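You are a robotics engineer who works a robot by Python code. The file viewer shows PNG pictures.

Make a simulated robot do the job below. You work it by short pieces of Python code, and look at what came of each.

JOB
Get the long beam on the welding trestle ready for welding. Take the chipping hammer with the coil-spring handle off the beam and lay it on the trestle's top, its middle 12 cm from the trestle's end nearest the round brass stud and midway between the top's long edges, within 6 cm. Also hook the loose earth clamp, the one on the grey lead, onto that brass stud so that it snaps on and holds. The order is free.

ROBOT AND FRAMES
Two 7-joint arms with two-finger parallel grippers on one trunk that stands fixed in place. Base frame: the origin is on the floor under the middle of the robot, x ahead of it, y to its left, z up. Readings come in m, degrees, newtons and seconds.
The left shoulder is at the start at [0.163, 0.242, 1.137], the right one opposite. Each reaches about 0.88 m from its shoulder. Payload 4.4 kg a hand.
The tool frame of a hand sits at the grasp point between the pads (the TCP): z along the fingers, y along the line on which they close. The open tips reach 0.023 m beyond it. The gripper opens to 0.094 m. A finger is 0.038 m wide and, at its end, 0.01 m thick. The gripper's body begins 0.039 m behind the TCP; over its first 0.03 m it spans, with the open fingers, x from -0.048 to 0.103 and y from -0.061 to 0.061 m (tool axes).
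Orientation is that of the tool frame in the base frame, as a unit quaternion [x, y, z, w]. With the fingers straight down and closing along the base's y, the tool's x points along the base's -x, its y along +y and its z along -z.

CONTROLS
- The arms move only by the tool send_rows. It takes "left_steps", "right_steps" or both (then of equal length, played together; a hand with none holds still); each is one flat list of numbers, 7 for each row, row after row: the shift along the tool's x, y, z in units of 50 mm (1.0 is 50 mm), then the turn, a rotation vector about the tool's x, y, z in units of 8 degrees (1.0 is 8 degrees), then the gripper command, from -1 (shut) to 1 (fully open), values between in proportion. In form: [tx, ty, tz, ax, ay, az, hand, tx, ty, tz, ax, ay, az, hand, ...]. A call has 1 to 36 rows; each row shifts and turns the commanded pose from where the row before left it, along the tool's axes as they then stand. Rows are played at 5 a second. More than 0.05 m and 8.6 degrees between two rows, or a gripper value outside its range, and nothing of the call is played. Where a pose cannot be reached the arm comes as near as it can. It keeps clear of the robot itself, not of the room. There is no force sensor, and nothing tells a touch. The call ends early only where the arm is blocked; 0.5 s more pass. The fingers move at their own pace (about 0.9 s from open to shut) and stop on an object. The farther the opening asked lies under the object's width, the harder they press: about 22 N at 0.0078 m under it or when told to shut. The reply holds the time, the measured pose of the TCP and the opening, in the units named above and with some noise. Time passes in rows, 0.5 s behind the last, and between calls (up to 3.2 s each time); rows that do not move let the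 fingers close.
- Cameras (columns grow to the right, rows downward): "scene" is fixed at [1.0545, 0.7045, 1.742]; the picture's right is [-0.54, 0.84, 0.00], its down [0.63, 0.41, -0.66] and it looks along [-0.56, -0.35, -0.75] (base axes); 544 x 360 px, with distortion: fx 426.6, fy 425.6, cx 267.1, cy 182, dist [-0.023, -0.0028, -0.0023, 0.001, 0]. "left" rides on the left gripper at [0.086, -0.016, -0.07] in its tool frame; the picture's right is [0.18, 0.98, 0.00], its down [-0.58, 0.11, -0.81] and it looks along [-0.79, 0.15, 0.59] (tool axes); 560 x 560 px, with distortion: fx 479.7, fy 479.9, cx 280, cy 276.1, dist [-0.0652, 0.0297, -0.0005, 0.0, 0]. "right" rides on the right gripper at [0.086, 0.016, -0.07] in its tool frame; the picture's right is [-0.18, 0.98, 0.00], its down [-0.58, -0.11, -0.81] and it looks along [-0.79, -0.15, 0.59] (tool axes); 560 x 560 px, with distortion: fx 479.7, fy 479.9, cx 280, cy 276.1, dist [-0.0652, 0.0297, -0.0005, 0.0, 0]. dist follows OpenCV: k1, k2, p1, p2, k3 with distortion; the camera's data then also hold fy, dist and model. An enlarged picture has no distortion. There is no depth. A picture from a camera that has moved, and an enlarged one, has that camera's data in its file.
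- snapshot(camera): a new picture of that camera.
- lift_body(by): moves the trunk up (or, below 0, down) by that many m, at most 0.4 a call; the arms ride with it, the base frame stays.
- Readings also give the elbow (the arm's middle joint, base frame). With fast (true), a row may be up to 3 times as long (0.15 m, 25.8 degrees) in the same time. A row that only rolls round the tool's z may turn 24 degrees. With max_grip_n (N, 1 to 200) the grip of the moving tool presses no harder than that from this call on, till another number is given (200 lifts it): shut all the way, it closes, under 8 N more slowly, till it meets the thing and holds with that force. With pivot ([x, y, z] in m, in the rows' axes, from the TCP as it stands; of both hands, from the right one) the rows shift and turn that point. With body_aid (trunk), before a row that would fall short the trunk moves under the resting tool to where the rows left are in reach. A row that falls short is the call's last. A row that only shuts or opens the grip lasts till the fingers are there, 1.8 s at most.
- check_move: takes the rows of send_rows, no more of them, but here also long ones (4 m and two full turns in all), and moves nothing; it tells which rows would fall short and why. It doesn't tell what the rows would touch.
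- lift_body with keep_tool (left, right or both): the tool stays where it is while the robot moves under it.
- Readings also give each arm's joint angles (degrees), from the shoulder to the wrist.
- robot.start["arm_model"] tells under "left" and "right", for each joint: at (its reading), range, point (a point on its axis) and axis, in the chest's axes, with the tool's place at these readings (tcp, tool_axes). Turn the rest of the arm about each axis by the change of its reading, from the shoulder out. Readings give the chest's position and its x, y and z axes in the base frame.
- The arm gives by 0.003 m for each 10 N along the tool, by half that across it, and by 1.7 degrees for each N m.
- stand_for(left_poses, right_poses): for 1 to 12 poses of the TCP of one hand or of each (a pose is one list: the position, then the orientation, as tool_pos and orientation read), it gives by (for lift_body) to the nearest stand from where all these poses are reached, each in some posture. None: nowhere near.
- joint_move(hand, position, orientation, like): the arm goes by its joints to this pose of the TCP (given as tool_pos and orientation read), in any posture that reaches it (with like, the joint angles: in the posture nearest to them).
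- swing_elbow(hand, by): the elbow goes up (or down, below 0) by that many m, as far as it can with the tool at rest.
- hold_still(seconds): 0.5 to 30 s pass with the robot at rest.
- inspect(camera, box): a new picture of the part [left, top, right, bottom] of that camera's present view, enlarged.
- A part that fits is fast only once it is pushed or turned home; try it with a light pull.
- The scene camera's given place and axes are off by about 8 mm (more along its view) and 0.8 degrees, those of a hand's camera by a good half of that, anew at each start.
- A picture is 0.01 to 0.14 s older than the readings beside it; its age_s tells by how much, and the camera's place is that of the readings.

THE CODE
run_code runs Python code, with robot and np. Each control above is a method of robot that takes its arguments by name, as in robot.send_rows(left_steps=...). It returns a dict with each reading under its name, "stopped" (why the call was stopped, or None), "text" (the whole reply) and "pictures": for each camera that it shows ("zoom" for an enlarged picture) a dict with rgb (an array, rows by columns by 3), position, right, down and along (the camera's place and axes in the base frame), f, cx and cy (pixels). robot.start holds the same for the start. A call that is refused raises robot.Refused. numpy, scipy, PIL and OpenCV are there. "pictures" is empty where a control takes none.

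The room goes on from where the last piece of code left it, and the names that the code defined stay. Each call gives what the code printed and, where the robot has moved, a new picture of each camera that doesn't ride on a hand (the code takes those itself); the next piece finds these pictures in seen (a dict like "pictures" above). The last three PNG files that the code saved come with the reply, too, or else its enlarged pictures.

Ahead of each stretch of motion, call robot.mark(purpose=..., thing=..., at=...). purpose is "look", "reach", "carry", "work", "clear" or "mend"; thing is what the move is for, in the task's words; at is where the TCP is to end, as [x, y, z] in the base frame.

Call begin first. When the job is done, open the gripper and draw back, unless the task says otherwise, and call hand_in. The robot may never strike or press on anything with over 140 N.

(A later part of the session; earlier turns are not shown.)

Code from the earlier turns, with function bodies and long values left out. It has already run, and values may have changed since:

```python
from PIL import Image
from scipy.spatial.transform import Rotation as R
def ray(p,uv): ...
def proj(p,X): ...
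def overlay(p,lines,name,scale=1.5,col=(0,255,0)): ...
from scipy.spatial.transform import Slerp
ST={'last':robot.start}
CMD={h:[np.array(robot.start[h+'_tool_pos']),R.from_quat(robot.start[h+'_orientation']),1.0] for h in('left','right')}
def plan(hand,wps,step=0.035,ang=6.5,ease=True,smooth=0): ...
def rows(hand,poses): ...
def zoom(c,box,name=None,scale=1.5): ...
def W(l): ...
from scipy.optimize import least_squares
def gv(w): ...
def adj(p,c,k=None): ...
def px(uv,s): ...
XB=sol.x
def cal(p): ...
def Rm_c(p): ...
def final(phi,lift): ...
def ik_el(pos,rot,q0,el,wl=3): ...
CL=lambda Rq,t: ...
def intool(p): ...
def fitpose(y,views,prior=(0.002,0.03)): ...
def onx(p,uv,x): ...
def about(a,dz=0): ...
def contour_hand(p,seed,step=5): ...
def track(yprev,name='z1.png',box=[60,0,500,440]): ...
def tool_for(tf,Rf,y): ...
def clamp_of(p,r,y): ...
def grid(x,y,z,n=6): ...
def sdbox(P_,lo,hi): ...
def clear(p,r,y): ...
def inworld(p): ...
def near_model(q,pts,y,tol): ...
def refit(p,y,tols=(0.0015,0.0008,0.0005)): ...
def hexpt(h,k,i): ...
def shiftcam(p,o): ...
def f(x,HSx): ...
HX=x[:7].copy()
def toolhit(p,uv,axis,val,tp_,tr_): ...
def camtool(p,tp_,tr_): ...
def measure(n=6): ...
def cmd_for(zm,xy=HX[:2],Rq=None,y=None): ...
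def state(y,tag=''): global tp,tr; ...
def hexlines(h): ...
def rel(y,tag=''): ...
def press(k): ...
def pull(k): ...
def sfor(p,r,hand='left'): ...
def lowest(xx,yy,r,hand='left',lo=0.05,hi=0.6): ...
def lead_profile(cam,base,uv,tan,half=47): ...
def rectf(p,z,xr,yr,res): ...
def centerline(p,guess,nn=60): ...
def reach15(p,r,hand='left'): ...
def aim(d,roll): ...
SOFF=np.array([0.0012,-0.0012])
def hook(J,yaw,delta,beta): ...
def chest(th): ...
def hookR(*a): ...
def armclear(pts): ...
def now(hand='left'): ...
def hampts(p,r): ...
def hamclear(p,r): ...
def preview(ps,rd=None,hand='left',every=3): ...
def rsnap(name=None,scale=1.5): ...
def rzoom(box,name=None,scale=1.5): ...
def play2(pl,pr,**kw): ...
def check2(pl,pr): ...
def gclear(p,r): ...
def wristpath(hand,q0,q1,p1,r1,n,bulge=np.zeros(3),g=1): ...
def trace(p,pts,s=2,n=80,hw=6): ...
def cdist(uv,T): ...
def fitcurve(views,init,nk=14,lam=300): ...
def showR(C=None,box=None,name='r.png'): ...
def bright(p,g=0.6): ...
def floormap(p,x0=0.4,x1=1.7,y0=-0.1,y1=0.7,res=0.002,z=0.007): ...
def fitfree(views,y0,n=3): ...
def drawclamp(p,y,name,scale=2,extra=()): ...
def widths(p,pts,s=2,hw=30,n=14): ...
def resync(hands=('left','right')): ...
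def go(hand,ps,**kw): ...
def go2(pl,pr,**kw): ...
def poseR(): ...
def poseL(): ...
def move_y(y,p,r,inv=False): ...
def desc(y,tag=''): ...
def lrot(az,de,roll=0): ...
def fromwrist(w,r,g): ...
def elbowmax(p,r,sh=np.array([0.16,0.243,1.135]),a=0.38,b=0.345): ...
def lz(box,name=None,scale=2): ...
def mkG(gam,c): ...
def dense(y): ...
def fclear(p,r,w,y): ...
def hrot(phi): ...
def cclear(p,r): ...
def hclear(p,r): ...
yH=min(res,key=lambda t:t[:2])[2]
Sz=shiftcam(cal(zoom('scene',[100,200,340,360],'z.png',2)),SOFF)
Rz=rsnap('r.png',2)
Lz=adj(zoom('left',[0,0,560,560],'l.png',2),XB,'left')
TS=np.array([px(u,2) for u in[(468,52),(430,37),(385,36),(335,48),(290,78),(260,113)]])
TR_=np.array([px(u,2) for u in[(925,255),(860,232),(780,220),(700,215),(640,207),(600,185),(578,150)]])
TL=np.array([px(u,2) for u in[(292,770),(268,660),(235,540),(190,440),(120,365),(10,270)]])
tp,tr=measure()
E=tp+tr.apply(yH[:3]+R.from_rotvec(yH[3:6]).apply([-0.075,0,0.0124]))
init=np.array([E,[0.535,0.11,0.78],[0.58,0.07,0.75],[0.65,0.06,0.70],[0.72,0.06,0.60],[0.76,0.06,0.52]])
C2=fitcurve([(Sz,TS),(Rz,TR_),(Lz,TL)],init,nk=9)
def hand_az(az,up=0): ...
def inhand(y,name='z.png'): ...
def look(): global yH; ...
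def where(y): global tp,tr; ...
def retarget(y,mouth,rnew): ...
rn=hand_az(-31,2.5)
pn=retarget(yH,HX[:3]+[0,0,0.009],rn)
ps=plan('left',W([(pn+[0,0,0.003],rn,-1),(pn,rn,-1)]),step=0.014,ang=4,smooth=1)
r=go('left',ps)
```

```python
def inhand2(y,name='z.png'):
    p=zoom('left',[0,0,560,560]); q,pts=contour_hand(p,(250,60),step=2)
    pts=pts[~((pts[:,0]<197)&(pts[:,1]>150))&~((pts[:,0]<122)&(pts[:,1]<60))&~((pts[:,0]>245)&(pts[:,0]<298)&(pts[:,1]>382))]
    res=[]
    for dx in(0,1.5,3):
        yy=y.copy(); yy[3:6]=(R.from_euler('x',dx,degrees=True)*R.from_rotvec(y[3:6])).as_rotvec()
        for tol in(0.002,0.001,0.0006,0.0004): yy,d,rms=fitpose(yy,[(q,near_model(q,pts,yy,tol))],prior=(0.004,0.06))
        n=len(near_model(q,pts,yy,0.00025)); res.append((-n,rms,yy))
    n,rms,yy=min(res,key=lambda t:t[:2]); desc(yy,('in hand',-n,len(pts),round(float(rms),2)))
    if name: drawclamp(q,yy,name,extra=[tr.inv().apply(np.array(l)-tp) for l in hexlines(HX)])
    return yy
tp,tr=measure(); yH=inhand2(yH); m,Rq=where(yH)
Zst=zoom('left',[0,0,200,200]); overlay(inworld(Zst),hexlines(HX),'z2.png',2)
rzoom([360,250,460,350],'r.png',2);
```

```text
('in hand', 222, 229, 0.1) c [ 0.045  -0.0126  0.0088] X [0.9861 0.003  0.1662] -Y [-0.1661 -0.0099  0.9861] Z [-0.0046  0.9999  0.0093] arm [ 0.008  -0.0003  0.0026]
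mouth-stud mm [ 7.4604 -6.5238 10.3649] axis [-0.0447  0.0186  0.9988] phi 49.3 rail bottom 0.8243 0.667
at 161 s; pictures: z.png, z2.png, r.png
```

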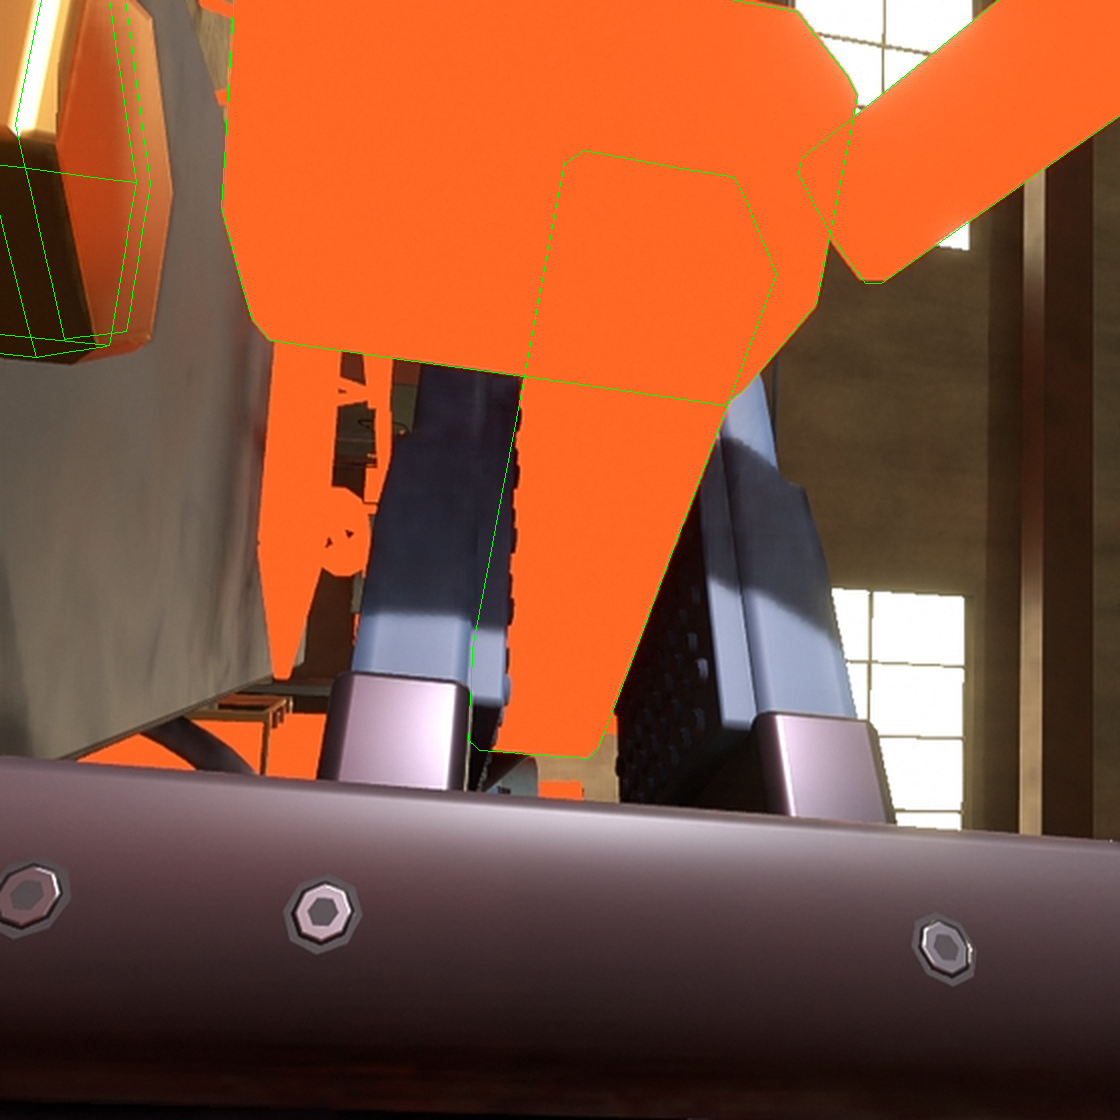

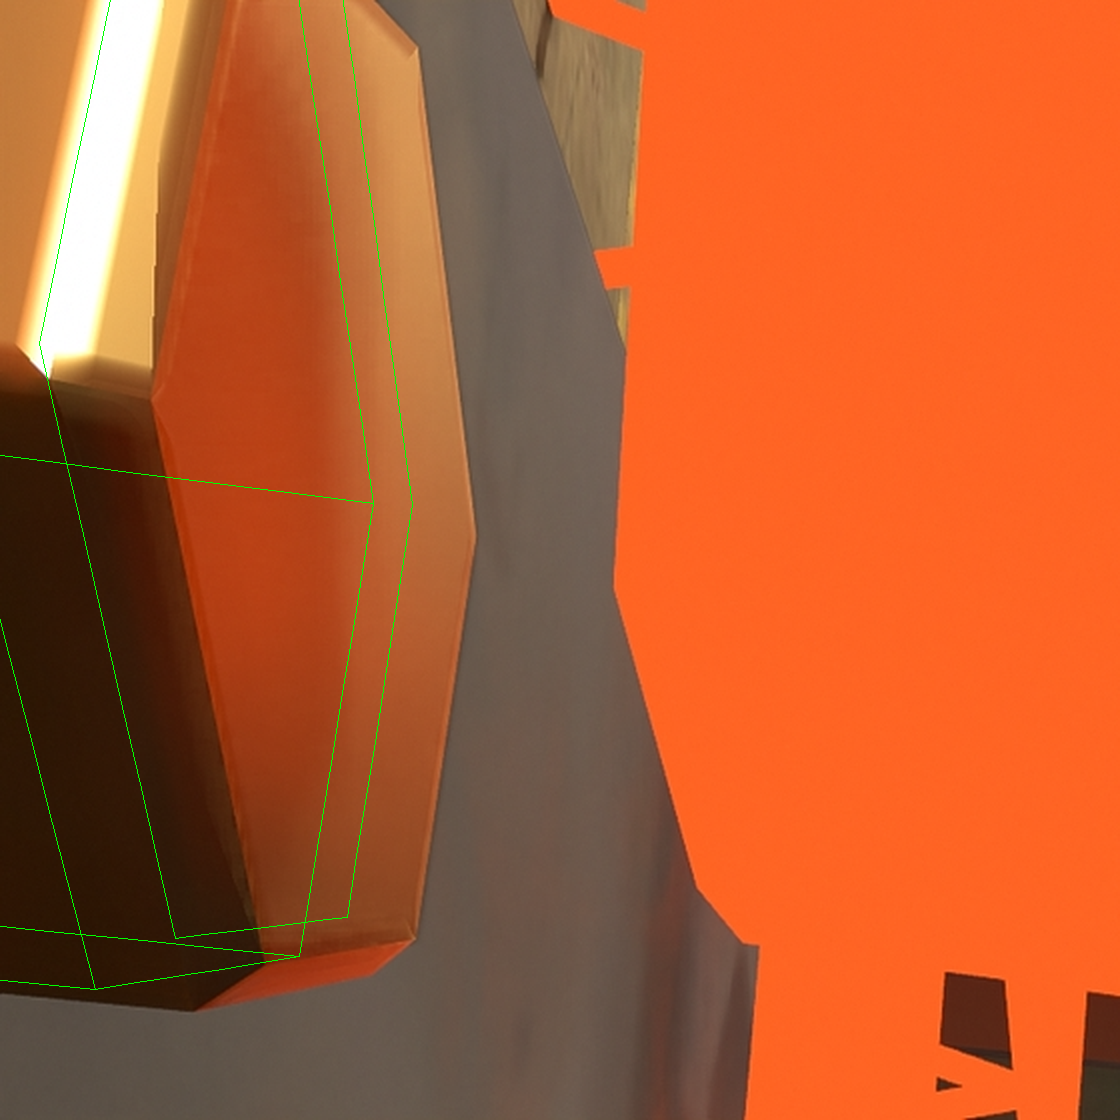

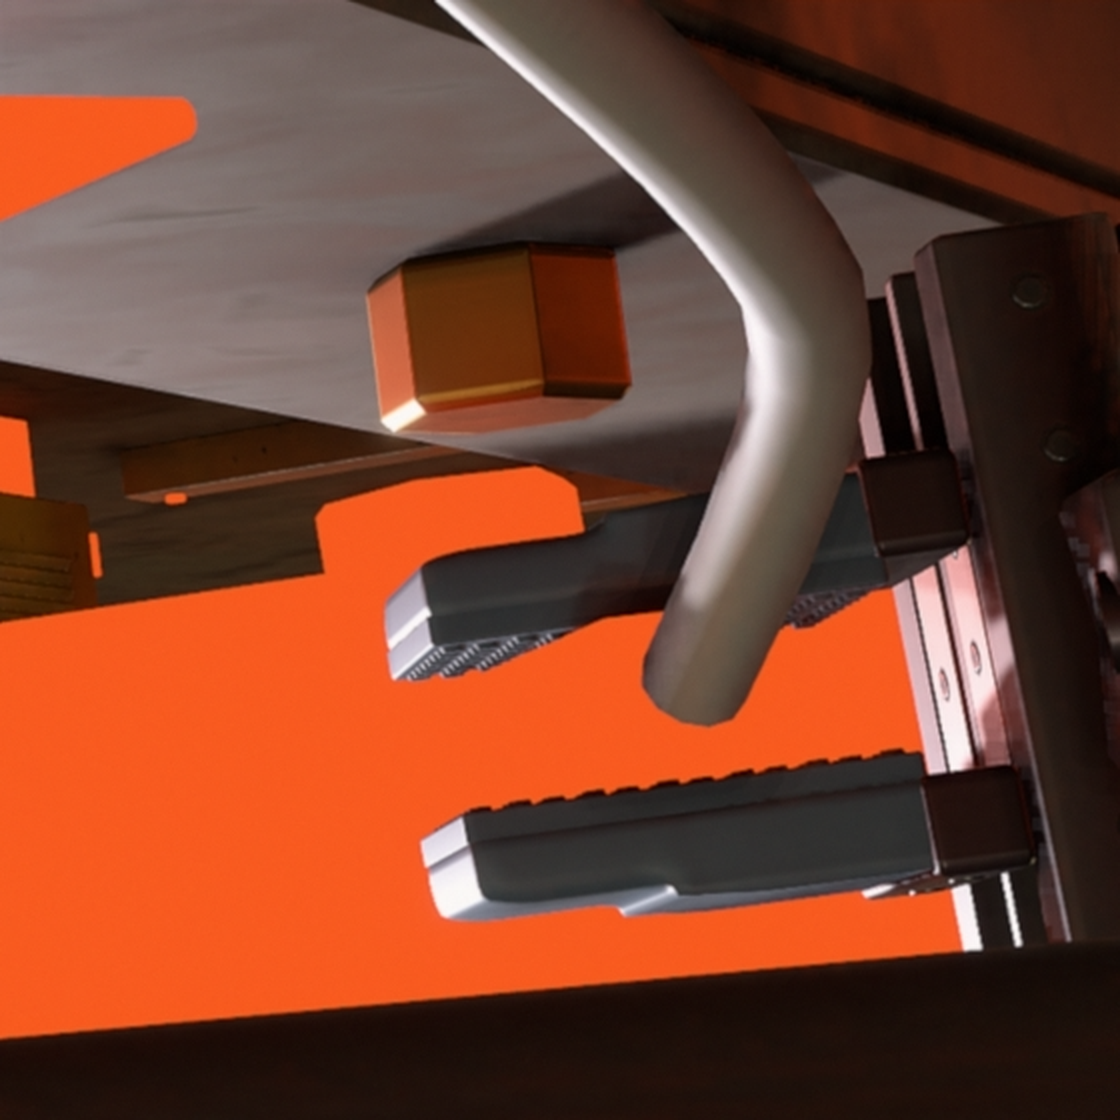

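```python
def fitstud(p,uvs,h0):
    q=inworld(p); uvs=np.array([px(u,2) for u in uvs])
    allp=lambda h: np.array([hexpt(h,'i',i) for i in range(6)])
    pr_=proj(q,allp(h0)); sh=np.array([40,12]); idx=[int(np.argmin(np.linalg.norm(pr_+sh-u,axis=1))) for u in uvs]
    def f(d):
        h=h0.copy(); h[:3]+=d[:3]; h[4]+=d[3]; return np.r_[(proj(q,allp(h)[idx])-uvs).ravel(),d[3]/0.01]
    s=least_squares(f,np.zeros(4),x_scale=[.001]*3+[.01]); h=h0.copy(); h[:3]+=s.x[:3]; h[4]+=s.x[3]; print(idx,'shift mm',s.x[:3]*1000,np.degrees(s.x[3]),np.round(s.fun,1)); return h
HX0=HX.copy()
HX2=fitstud(Zst,[(153,400),(262,948),(415,938),(476,535),(416,48)],HX0)
overlay(inworld(Zst),hexlines(HX2),'z2.png',2); print('mouth-stud',(m-HX2[:3])*1000)
# cross-check in the right camera: lateral offset of socket mouth against the stud
Zr=rzoom([360,250,460,350]); d_=np.linalg.norm(HX0[:3]-Zr['position'])
a=ray(Zr,px(((367+630)/2,335),2))[1]; b=ray(Zr,px(((316+580)/2,505),2))[1]; lat=np.cross([0,0,1],a); lat/=np.linalg.norm(lat)
print('right cam: lateral',(b-a)@lat*d_*1000,'model',(m-HX2[:3])@lat*1000,lat)
```

```text
[2, 3, 4, 5, 0] shift mm [ 0.6116 -2.9922  1.1738] -0.017566498469000214 [-0.6 -1.9  1.4  3.4 -0.2 -3.  -0.8 -0.2  0.   1.6 -0. ]
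mouth-stud [ 6.8488 -3.5316  9.191 ]
right cam: lateral -8.735873064351711 model -7.677547417824661 [-0.9247  0.3807  0.    ]
at 161 s; pictures: z2.png
```

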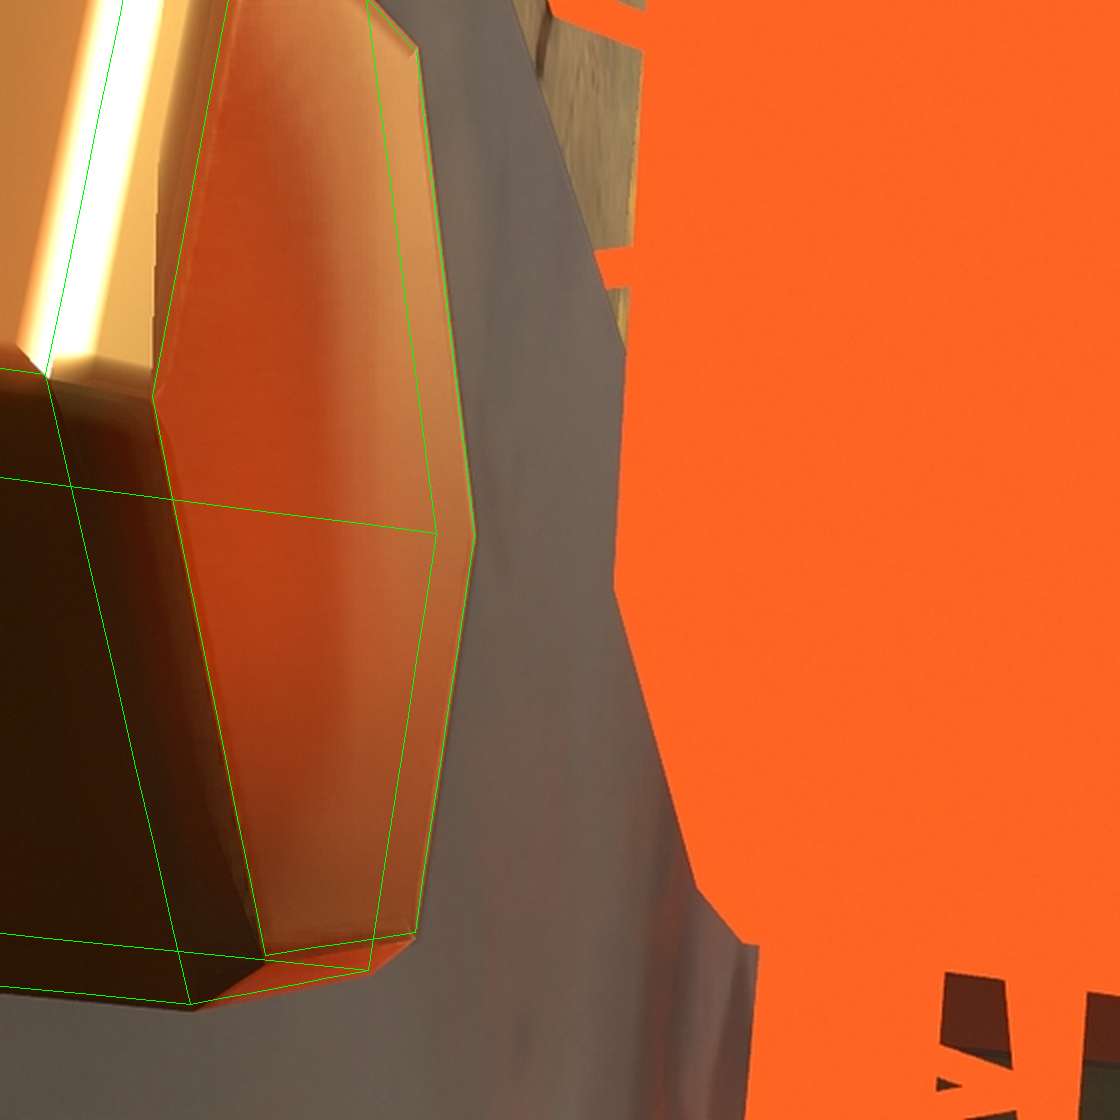

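```python
HX=HX2.copy()
def level(Rq):
    z=Rq.apply([0,0,1]); ax=np.cross(z,[0,0,1]); return R.from_rotvec(ax/np.linalg.norm(ax)*np.arcsin(np.linalg.norm(ax)))
rn=level(Rq)*CMD['left'][1]; pn=retarget(yH,HX[:3]+[0,0,0.0025],rn); p0,r0,_=CMD['left']; print(pn-p0)
sl=Slerp([0,1],R.concatenate([r0,rn]))
ps=[(p0+(pn-p0)*[a,a,b],sl(a),-1) for a,b in((0.45,0.15),(0.85,0.5),(1,0.85),(1,1))]
r=go('left',ps)
if r:
    tp,tr=measure(); yH=inhand2(yH); m,Rq=where(yH); Zst=zoom('left',[0,0,200,200]); overlay(inworld(Zst),hexlines(HX),'z2.png',2); rzoom([360,250,460,350],'r.png',2)
```

```text
[-0.0053  0.0029 -0.0059]
stopped: None pos [0.6792 0.3152 0.867 ] err [-0.0008  0.0003  0.0018] ang 0.59 w 0.0181 j [22.6, 24.0, 11.9, 103.5, 86.5, -34.0, -148.0] elbow [0.2004, 0.3916, 0.7922]
('in hand', 203, 228, 0.13) c [ 0.0451 -0.0125  0.0087] X [0.9859 0.0012 0.1674] -Y [-0.1674 -0.0084  0.9859] Z [-0.0026  1.      0.008 ] arm [ 0.0081 -0.0002  0.0026]
mouth-stud mm [-2.5001  2.9628  2.5629] axis [0.0044 0.0043 1.    ] phi 49.7 rail bottom 0.8203 0.6569
at 162 s; pictures: scene, z.png, z2.png, r.png
```

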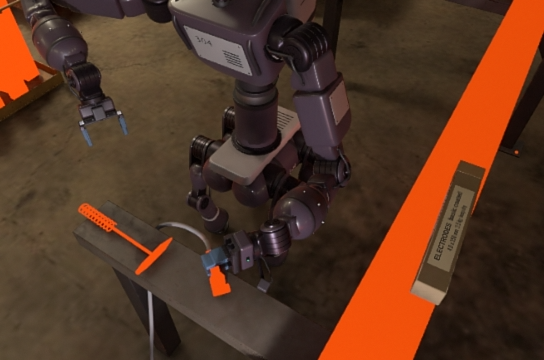

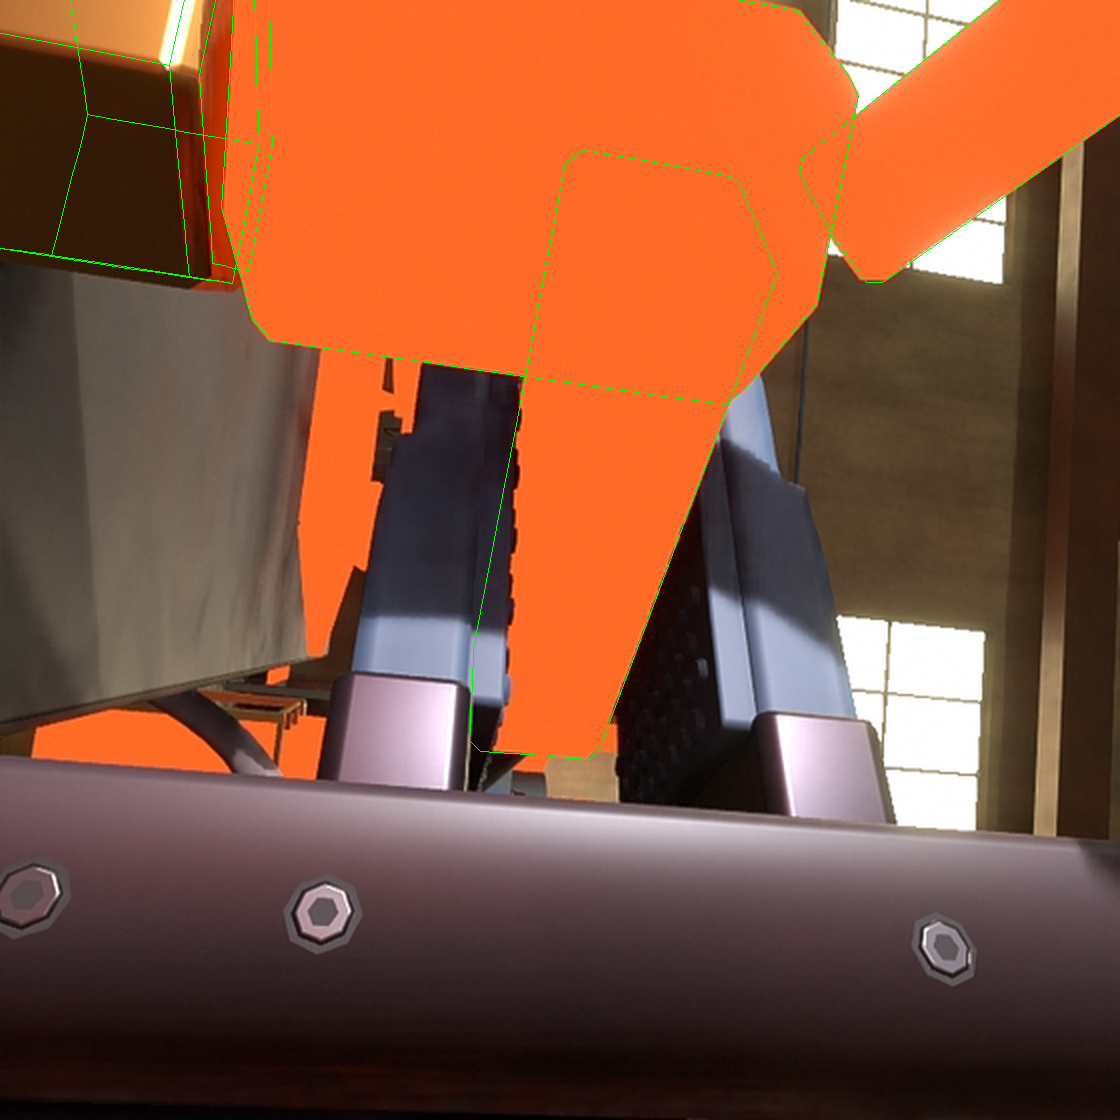

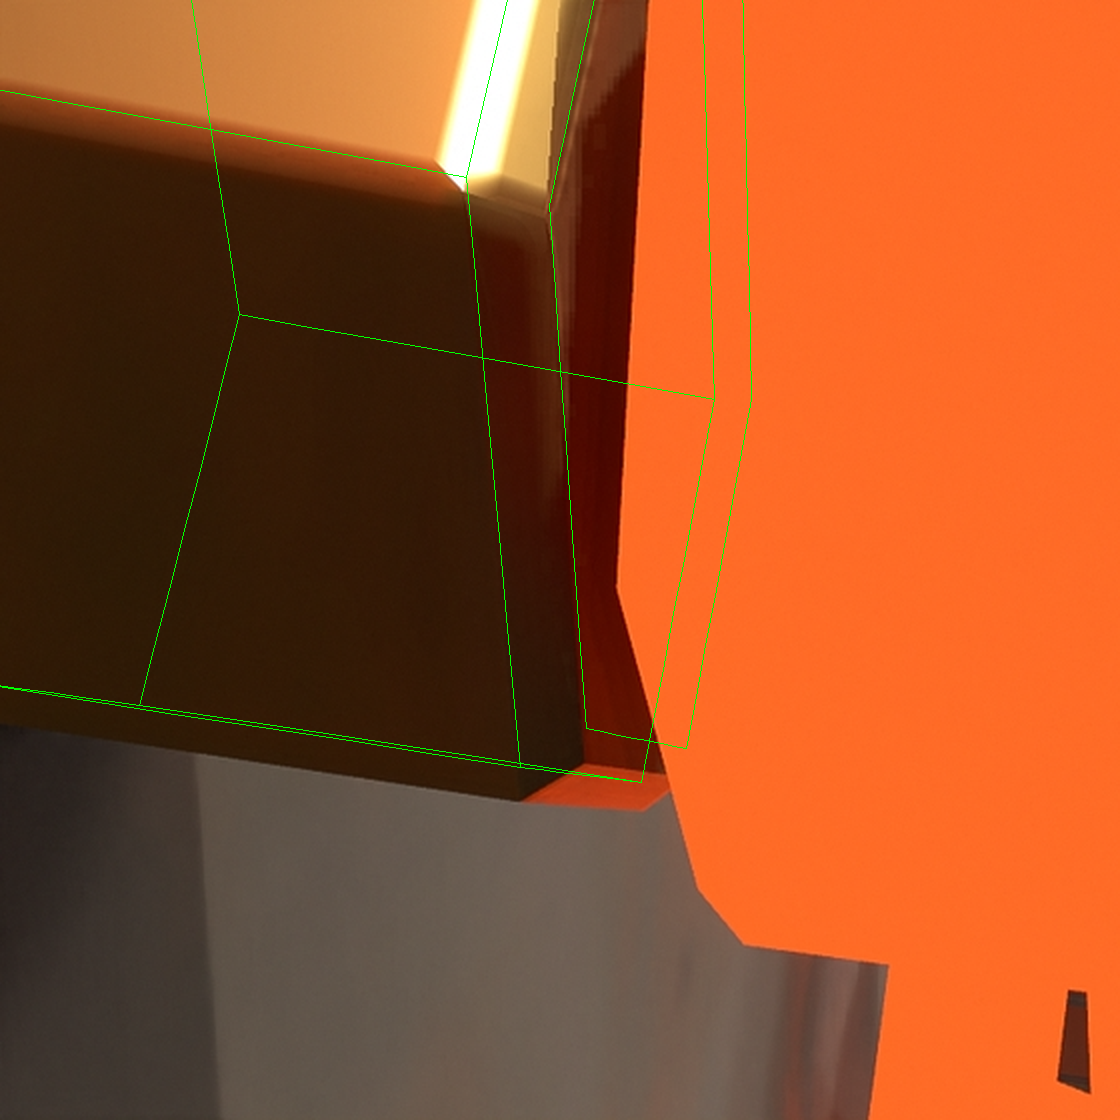

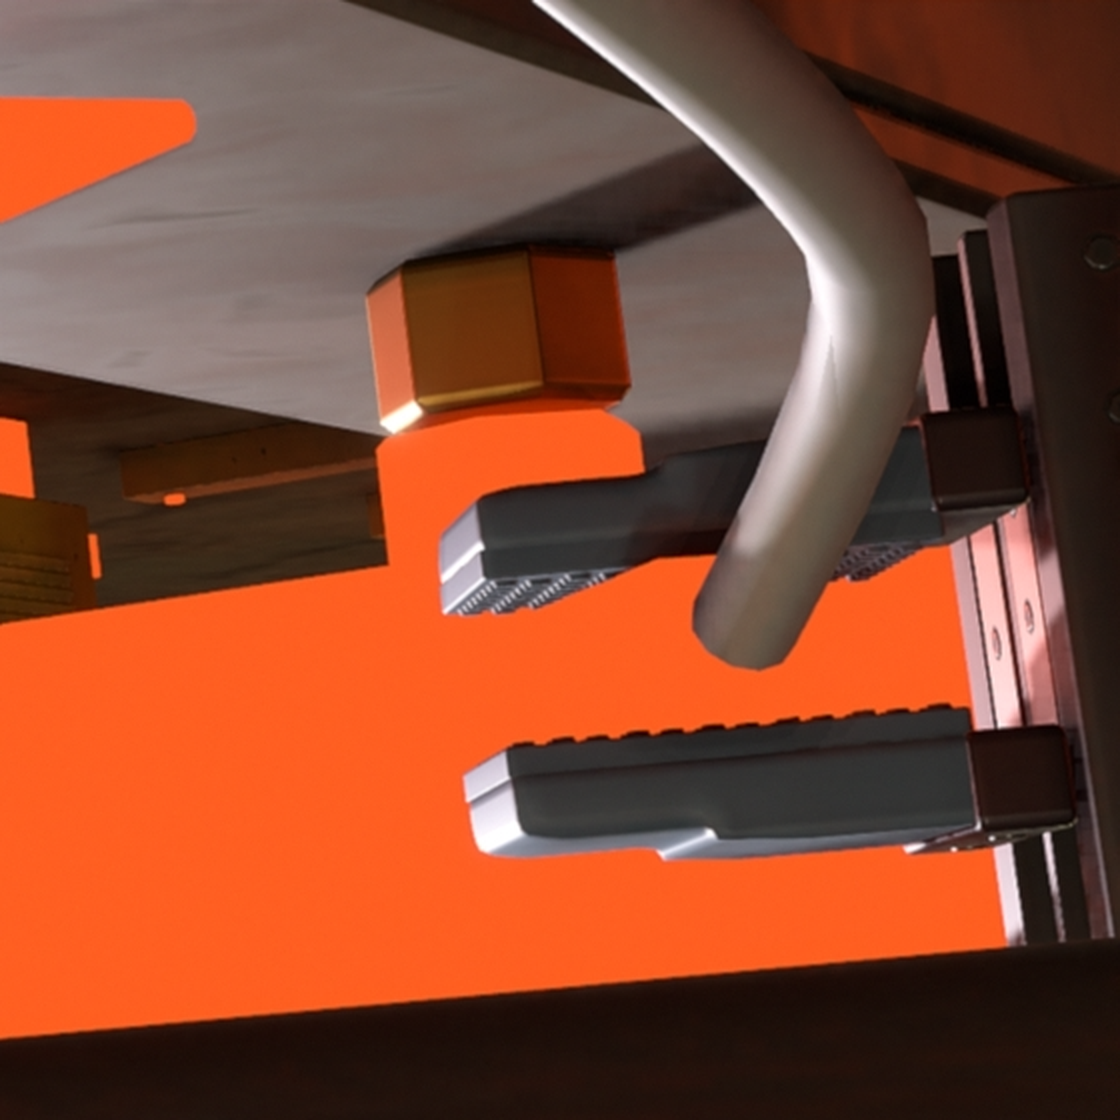

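```python
def fitstud2(p,obs,h0):
    q=inworld(p); uvs=np.array([px(u,2) for k,i,u in obs])
    def f(d):
        h=h0.copy(); h[:3]+=d[:3]; return np.r_[(proj(q,np.array([hexpt(h,k,i) for k,i,u in obs]))-uvs).ravel()/1.5,d/0.003]
    s=least_squares(f,np.zeros(3),x_scale=[.001]*3); h=h0.copy(); h[:3]+=s.x; print('shift mm',s.x*1000,np.round(s.fun,1)); return h
HX3=fitstud2(Zst,[('i',2,(548,215)),('i',3,(583,765)),('o',2,(465,190)),('o',3,(520,802)),('o',4,(645,811))],HX)
print('mouth-stud',(m-HX3[:3])*1000,'lateral for right cam',(m-HX3[:3])@lat*1000)
Zr=rzoom([360,250,460,350])
def latoff(Zr,us,uc):
    a=ray(Zr,px(us,2))[1]; b=ray(Zr,px(uc,2))[1]; l=np.cross([0,0,1],a); l/=np.linalg.norm(l); return (b-a)@l*np.linalg.norm(HX0[:3]-Zr['position'])*1000
print('right cam says',latoff(Zr,((372+626)/2,340),((378+642)/2,450)))
```

```text
shift mm [-2.1312  3.1256  0.9508] [ 0.3  0.9  1.6 -1.1 -1.1 -0.4 -0.5  0.2 -0.2  0.4 -0.7  1.   0.3]
mouth-stud [-0.3689 -0.1627  1.6121] lateral for right cam 0.2791585321981246
right cam says -0.2880625209209411
at 162 s; pictures: 941_zoom.png
```

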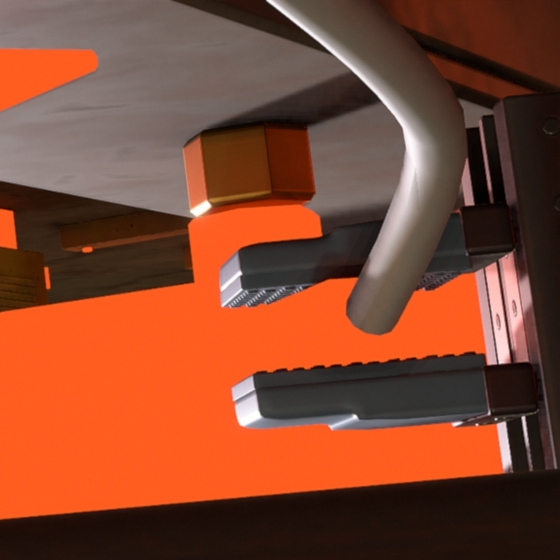

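```python
PT,RT,_=CMD['left']; PT=PT+[0.0002,0.0001,-0.0018]   # command at first touch
robot.mark(purpose='work',thing='press the earth clamp onto the brass stud',at=[float(v) for v in PT])
r=go('left',[(PT,RT,-1),(PT-[0,0,0.0018],RT,-1),(PT-[0,0,0.003],RT,-1)])
def joint_pics(tag):
    a=zoom('left',[0,0,200,200]); b=zoom('right',[380,260,440,320]); JP[tag]=(a,b,poseL())
    Image.fromarray(np.hstack([bright(a,0.75),bright(b,0.75)])).save('j_%s.png'%tag)
JP={}
joint_pics('press'); tp,tr=measure(); yH=inhand2(yH); where(yH);
```

```text
stopped: None pos [0.6787 0.3162 0.8663] err [-0.0015  0.0012  0.0059] ang 0.96 w 0.0181 j [22.6, 23.7, 12.1, 103.1, 87.6, -34.0, -149.5] elbow [0.2035, 0.3877, 0.7908]
('in hand', 221, 229, 0.11) c [ 0.0451 -0.0124  0.0089] X [0.9856 0.0053 0.1692] -Y [-0.1691 -0.013   0.9855] Z [-0.0074  0.9999  0.0119] arm [ 0.008  -0.0002  0.0027]
mouth-stud mm [-1.4485  3.5063  2.1008] axis [-0.001  -0.0002  1.    ] phi 49.6 rail bottom 0.8194 0.6579
at 163 s; pictures: scene, j_press.png, z.png
```

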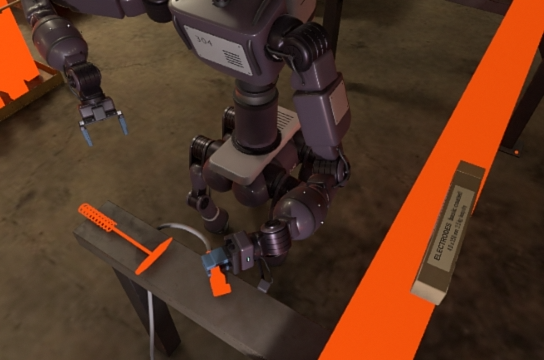

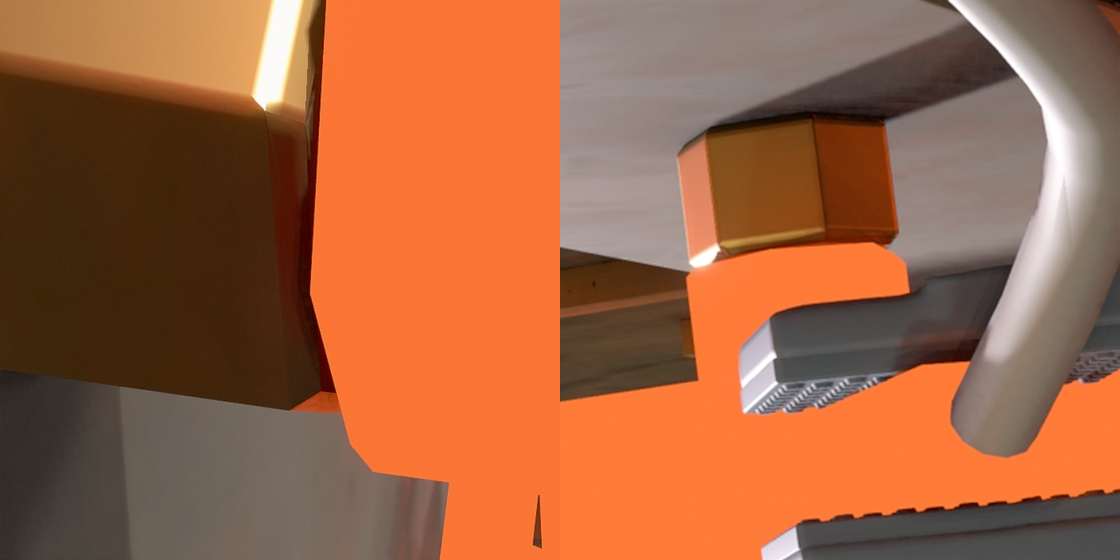

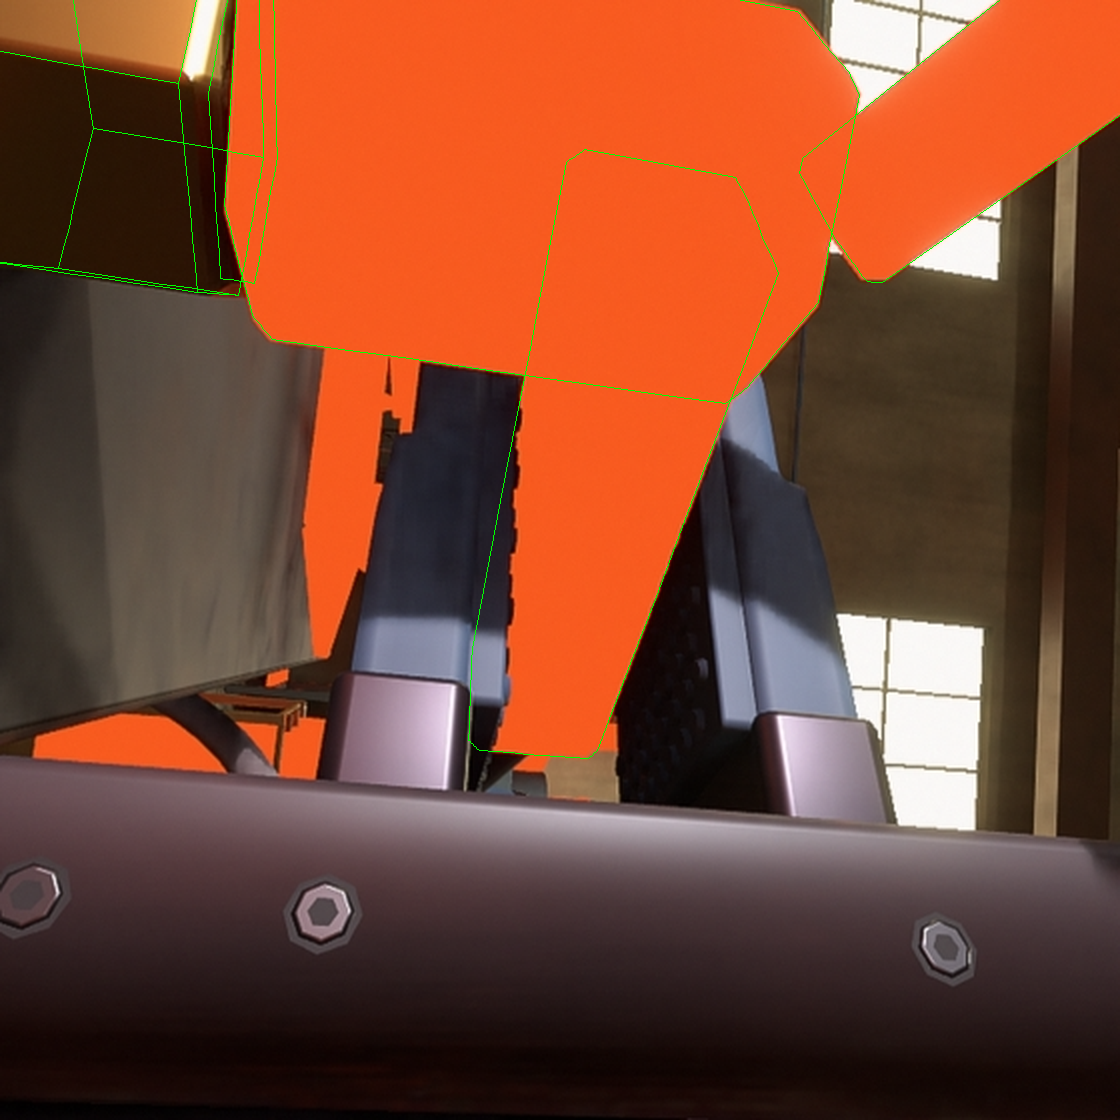

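```python
PN=PT+[0,0,0.0003]
robot.mark(purpose='work',thing='check that the earth clamp holds on the brass stud',at=[float(v) for v in PN])
r=go('left',[(PT-[0,0,0.001],RT,-1),(PN,RT,-1),(PN,RT,gv(0.024))])
joint_pics('cage'); tp,tr=measure(); yK=inhand2(yH); where(yK); zoom('scene',[186,240,260,302],'z2.png',2);
```

```text
stopped: None pos [0.68   0.3142 0.8657] err [-0.0002 -0.0008  0.002 ] ang 0.62 w 0.0239 j [22.6, 24.0, 11.8, 103.3, 86.4, -33.9, -148.4] elbow [0.2023, 0.3901, 0.7946]
('in hand', 251, 267, 0.11) c [ 0.0455 -0.0128  0.0079] X [0.9856 0.0034 0.1689] -Y [-0.1689 -0.0034  0.9856] Z [-0.0039  1.      0.0028] arm [ 0.0085 -0.0006  0.0016]
mouth-stud mm [-1.3072  3.263   0.9921] axis [-0.0026 -0.0015  1.    ] phi 49.6 rail bottom 0.819 0.6585
at 164 s; pictures: scene, j_cage.png, z.png, z2.png
```

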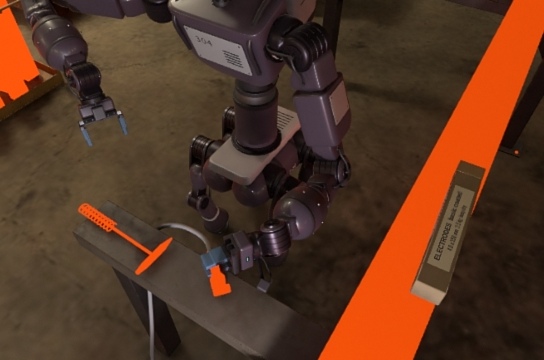

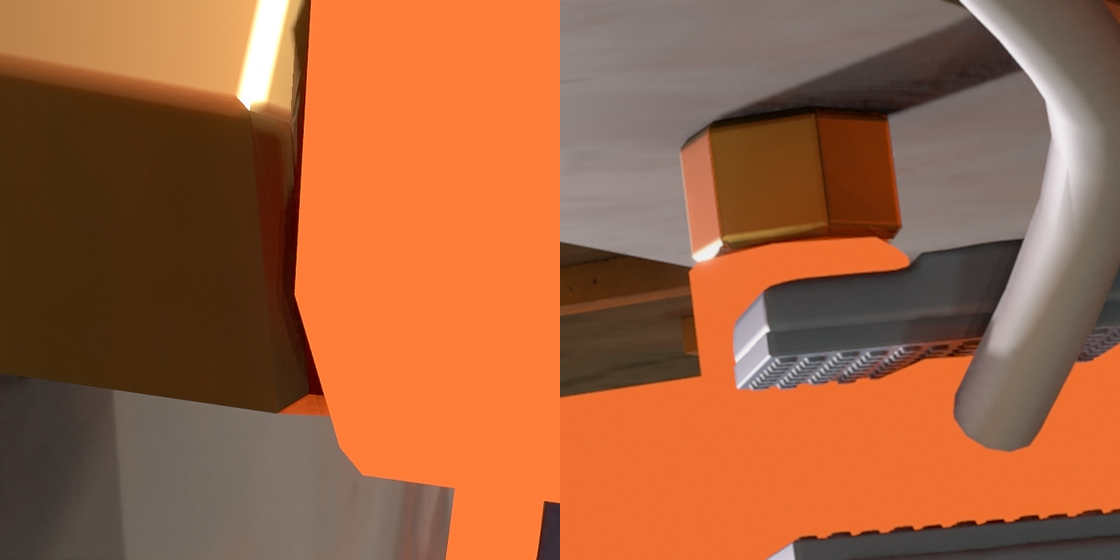

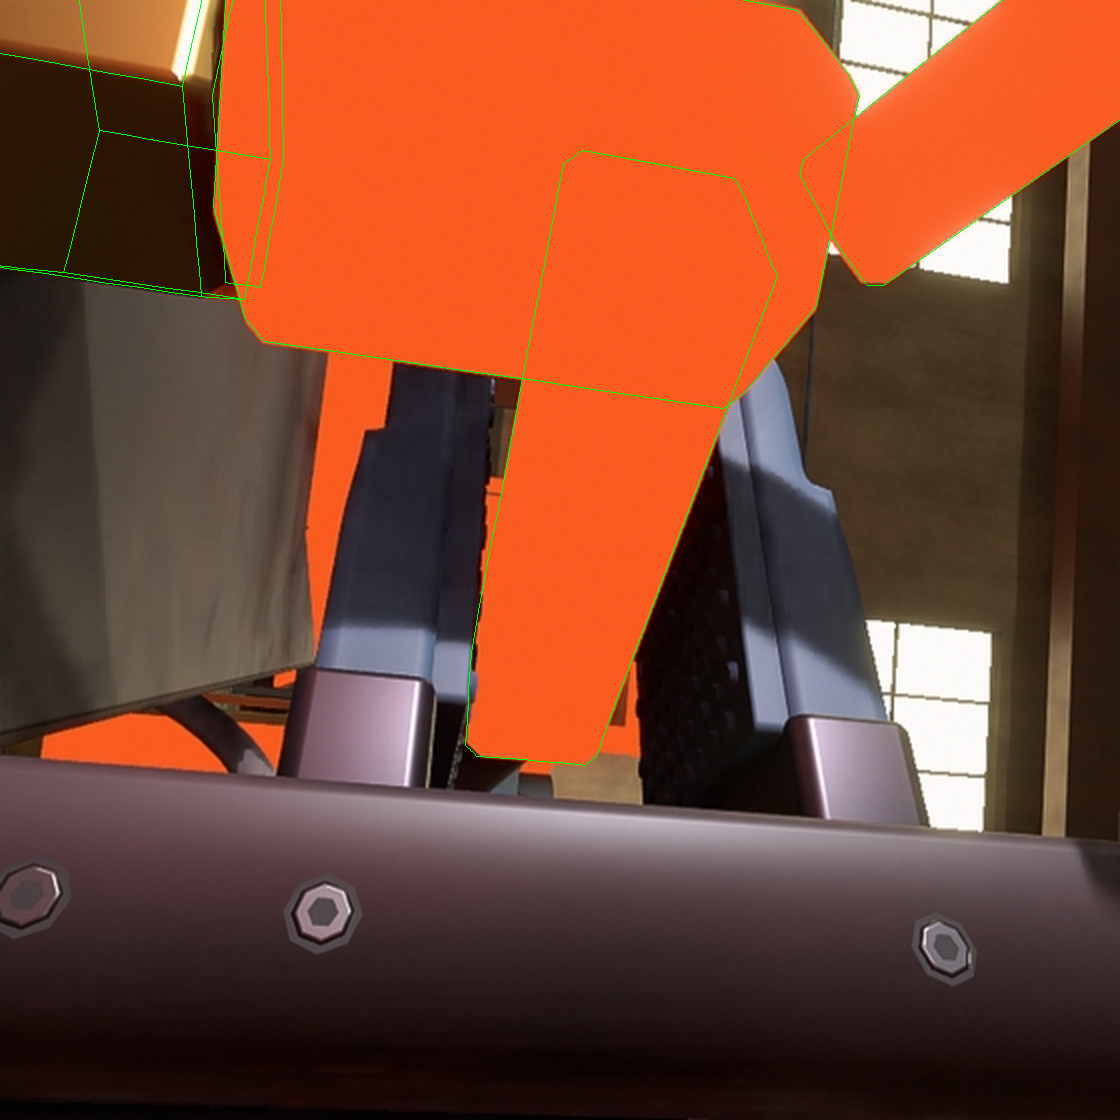

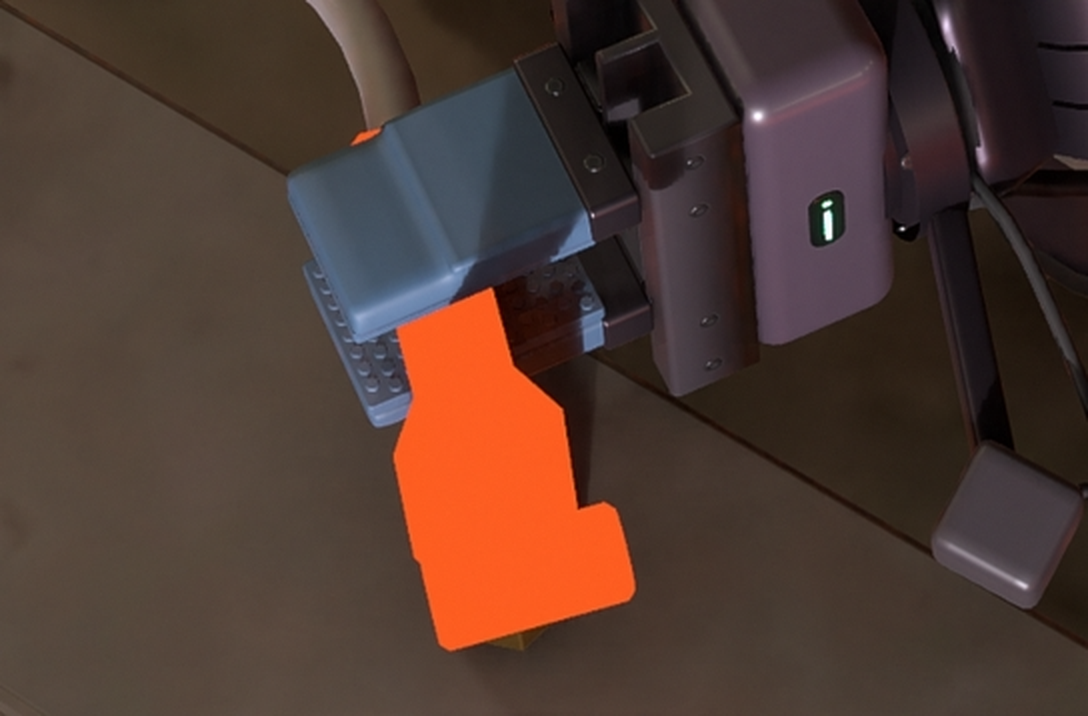

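```python
r=robot.hold_still(seconds=6); ST['last']=r; print(r['clock'],r['left_gripper_width'])
joint_pics('cage2'); tp,tr=measure(); yK2=inhand2(yK,None); where(yK2)
Image.fromarray(np.vstack([np.hstack([bright(JP[k][0],0.75),bright(JP[k][1],0.75)]) for k in('cage','cage2')])).save('a.png')
```

```text
170.2 0.0239
('in hand', 259, 269, 0.1) c [ 0.0455 -0.0127  0.0081] X [0.9855 0.0037 0.1695] -Y [-0.1694 -0.0031  0.9855] Z [-0.0041  1.      0.0024] arm [ 0.0085 -0.0004  0.0018]
mouth-stud mm [-1.3004  3.2783  1.0272] axis [-0.0028 -0.0017  1.    ] phi 49.6 rail bottom 0.8189 0.6583
at 170 s; pictures: scene, j_cage2.png, a.png
```

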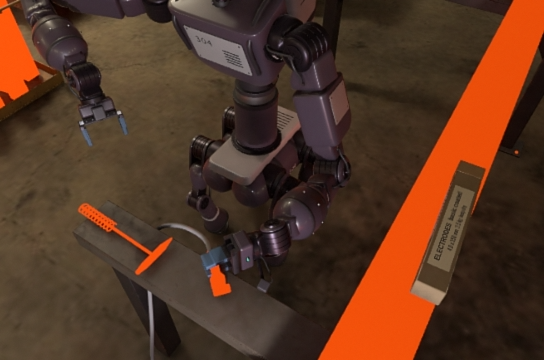

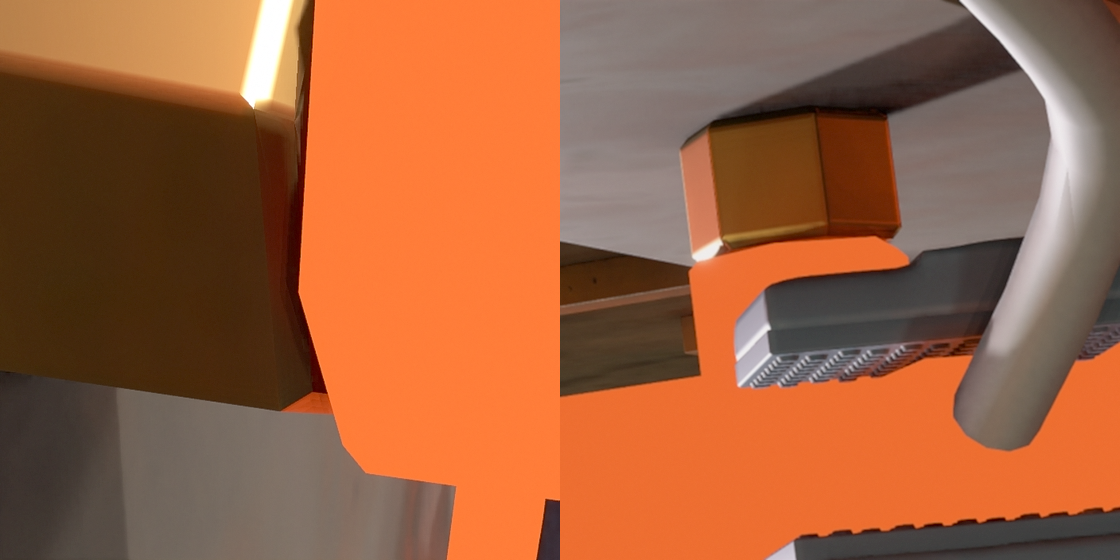

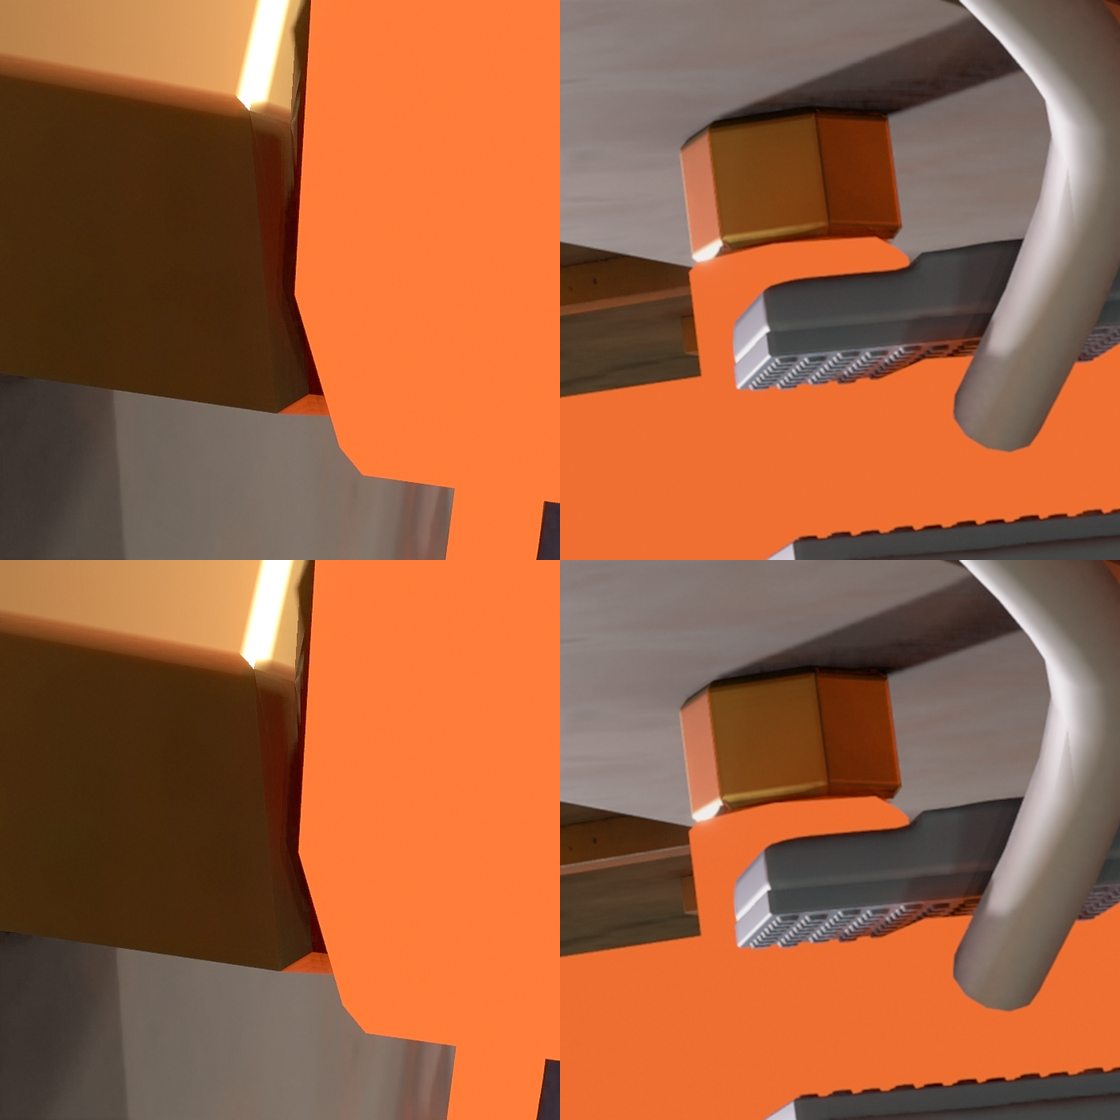

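```python
b=-RT.apply([0,0,1]); b[2]=0; b/=np.linalg.norm(b)
ENDL=np.array([0.53,0.35,0.89])
robot.mark(purpose='clear',thing='earth clamp',at=[float(v) for v in ENDL])
r=go('left',[(PN,RT,gv(0.038))]); joint_pics('open')
yK3=inhand2(yK2,None)
if np.linalg.norm(yK3[:3]-yK2[:3])<0.0015:
    ps=[(PN+b*d,RT,gv(0.038)) for d in(0.005,0.014,0.026,0.039,0.05)]
    r=go('left',ps); zoom('scene',[186,240,260,302],'z2.png',2); rzoom([360,250,460,350],'r.png',2)
```

```text
stopped: None pos [0.6799 0.3143 0.8655] err [-0.0003 -0.0007  0.0018] ang 0.62 w 0.0378 j [22.6, 24.0, 11.8, 103.3, 86.4, -33.9, -148.4] elbow [0.2023, 0.3901, 0.7946]
('in hand', 289, 427, 0.12) c [ 0.0455 -0.0127  0.008 ] X [0.9856 0.0027 0.1691] -Y [-0.1691 -0.0047  0.9856] Z [-0.0035  1.      0.0041] arm [ 0.0085 -0.0004  0.0017]
stopped: None pos [0.6369 0.3404 0.8654] err [-0.0005 -0.0004  0.0017] ang 0.62 w 0.0378 j [16.4, 24.7, 15.1, 108.1, 90.7, -35.6, -150.3] elbow [0.1594, 0.4051, 0.7932]
at 172 s; pictures: scene, j_open.png, z2.png, r.png
```

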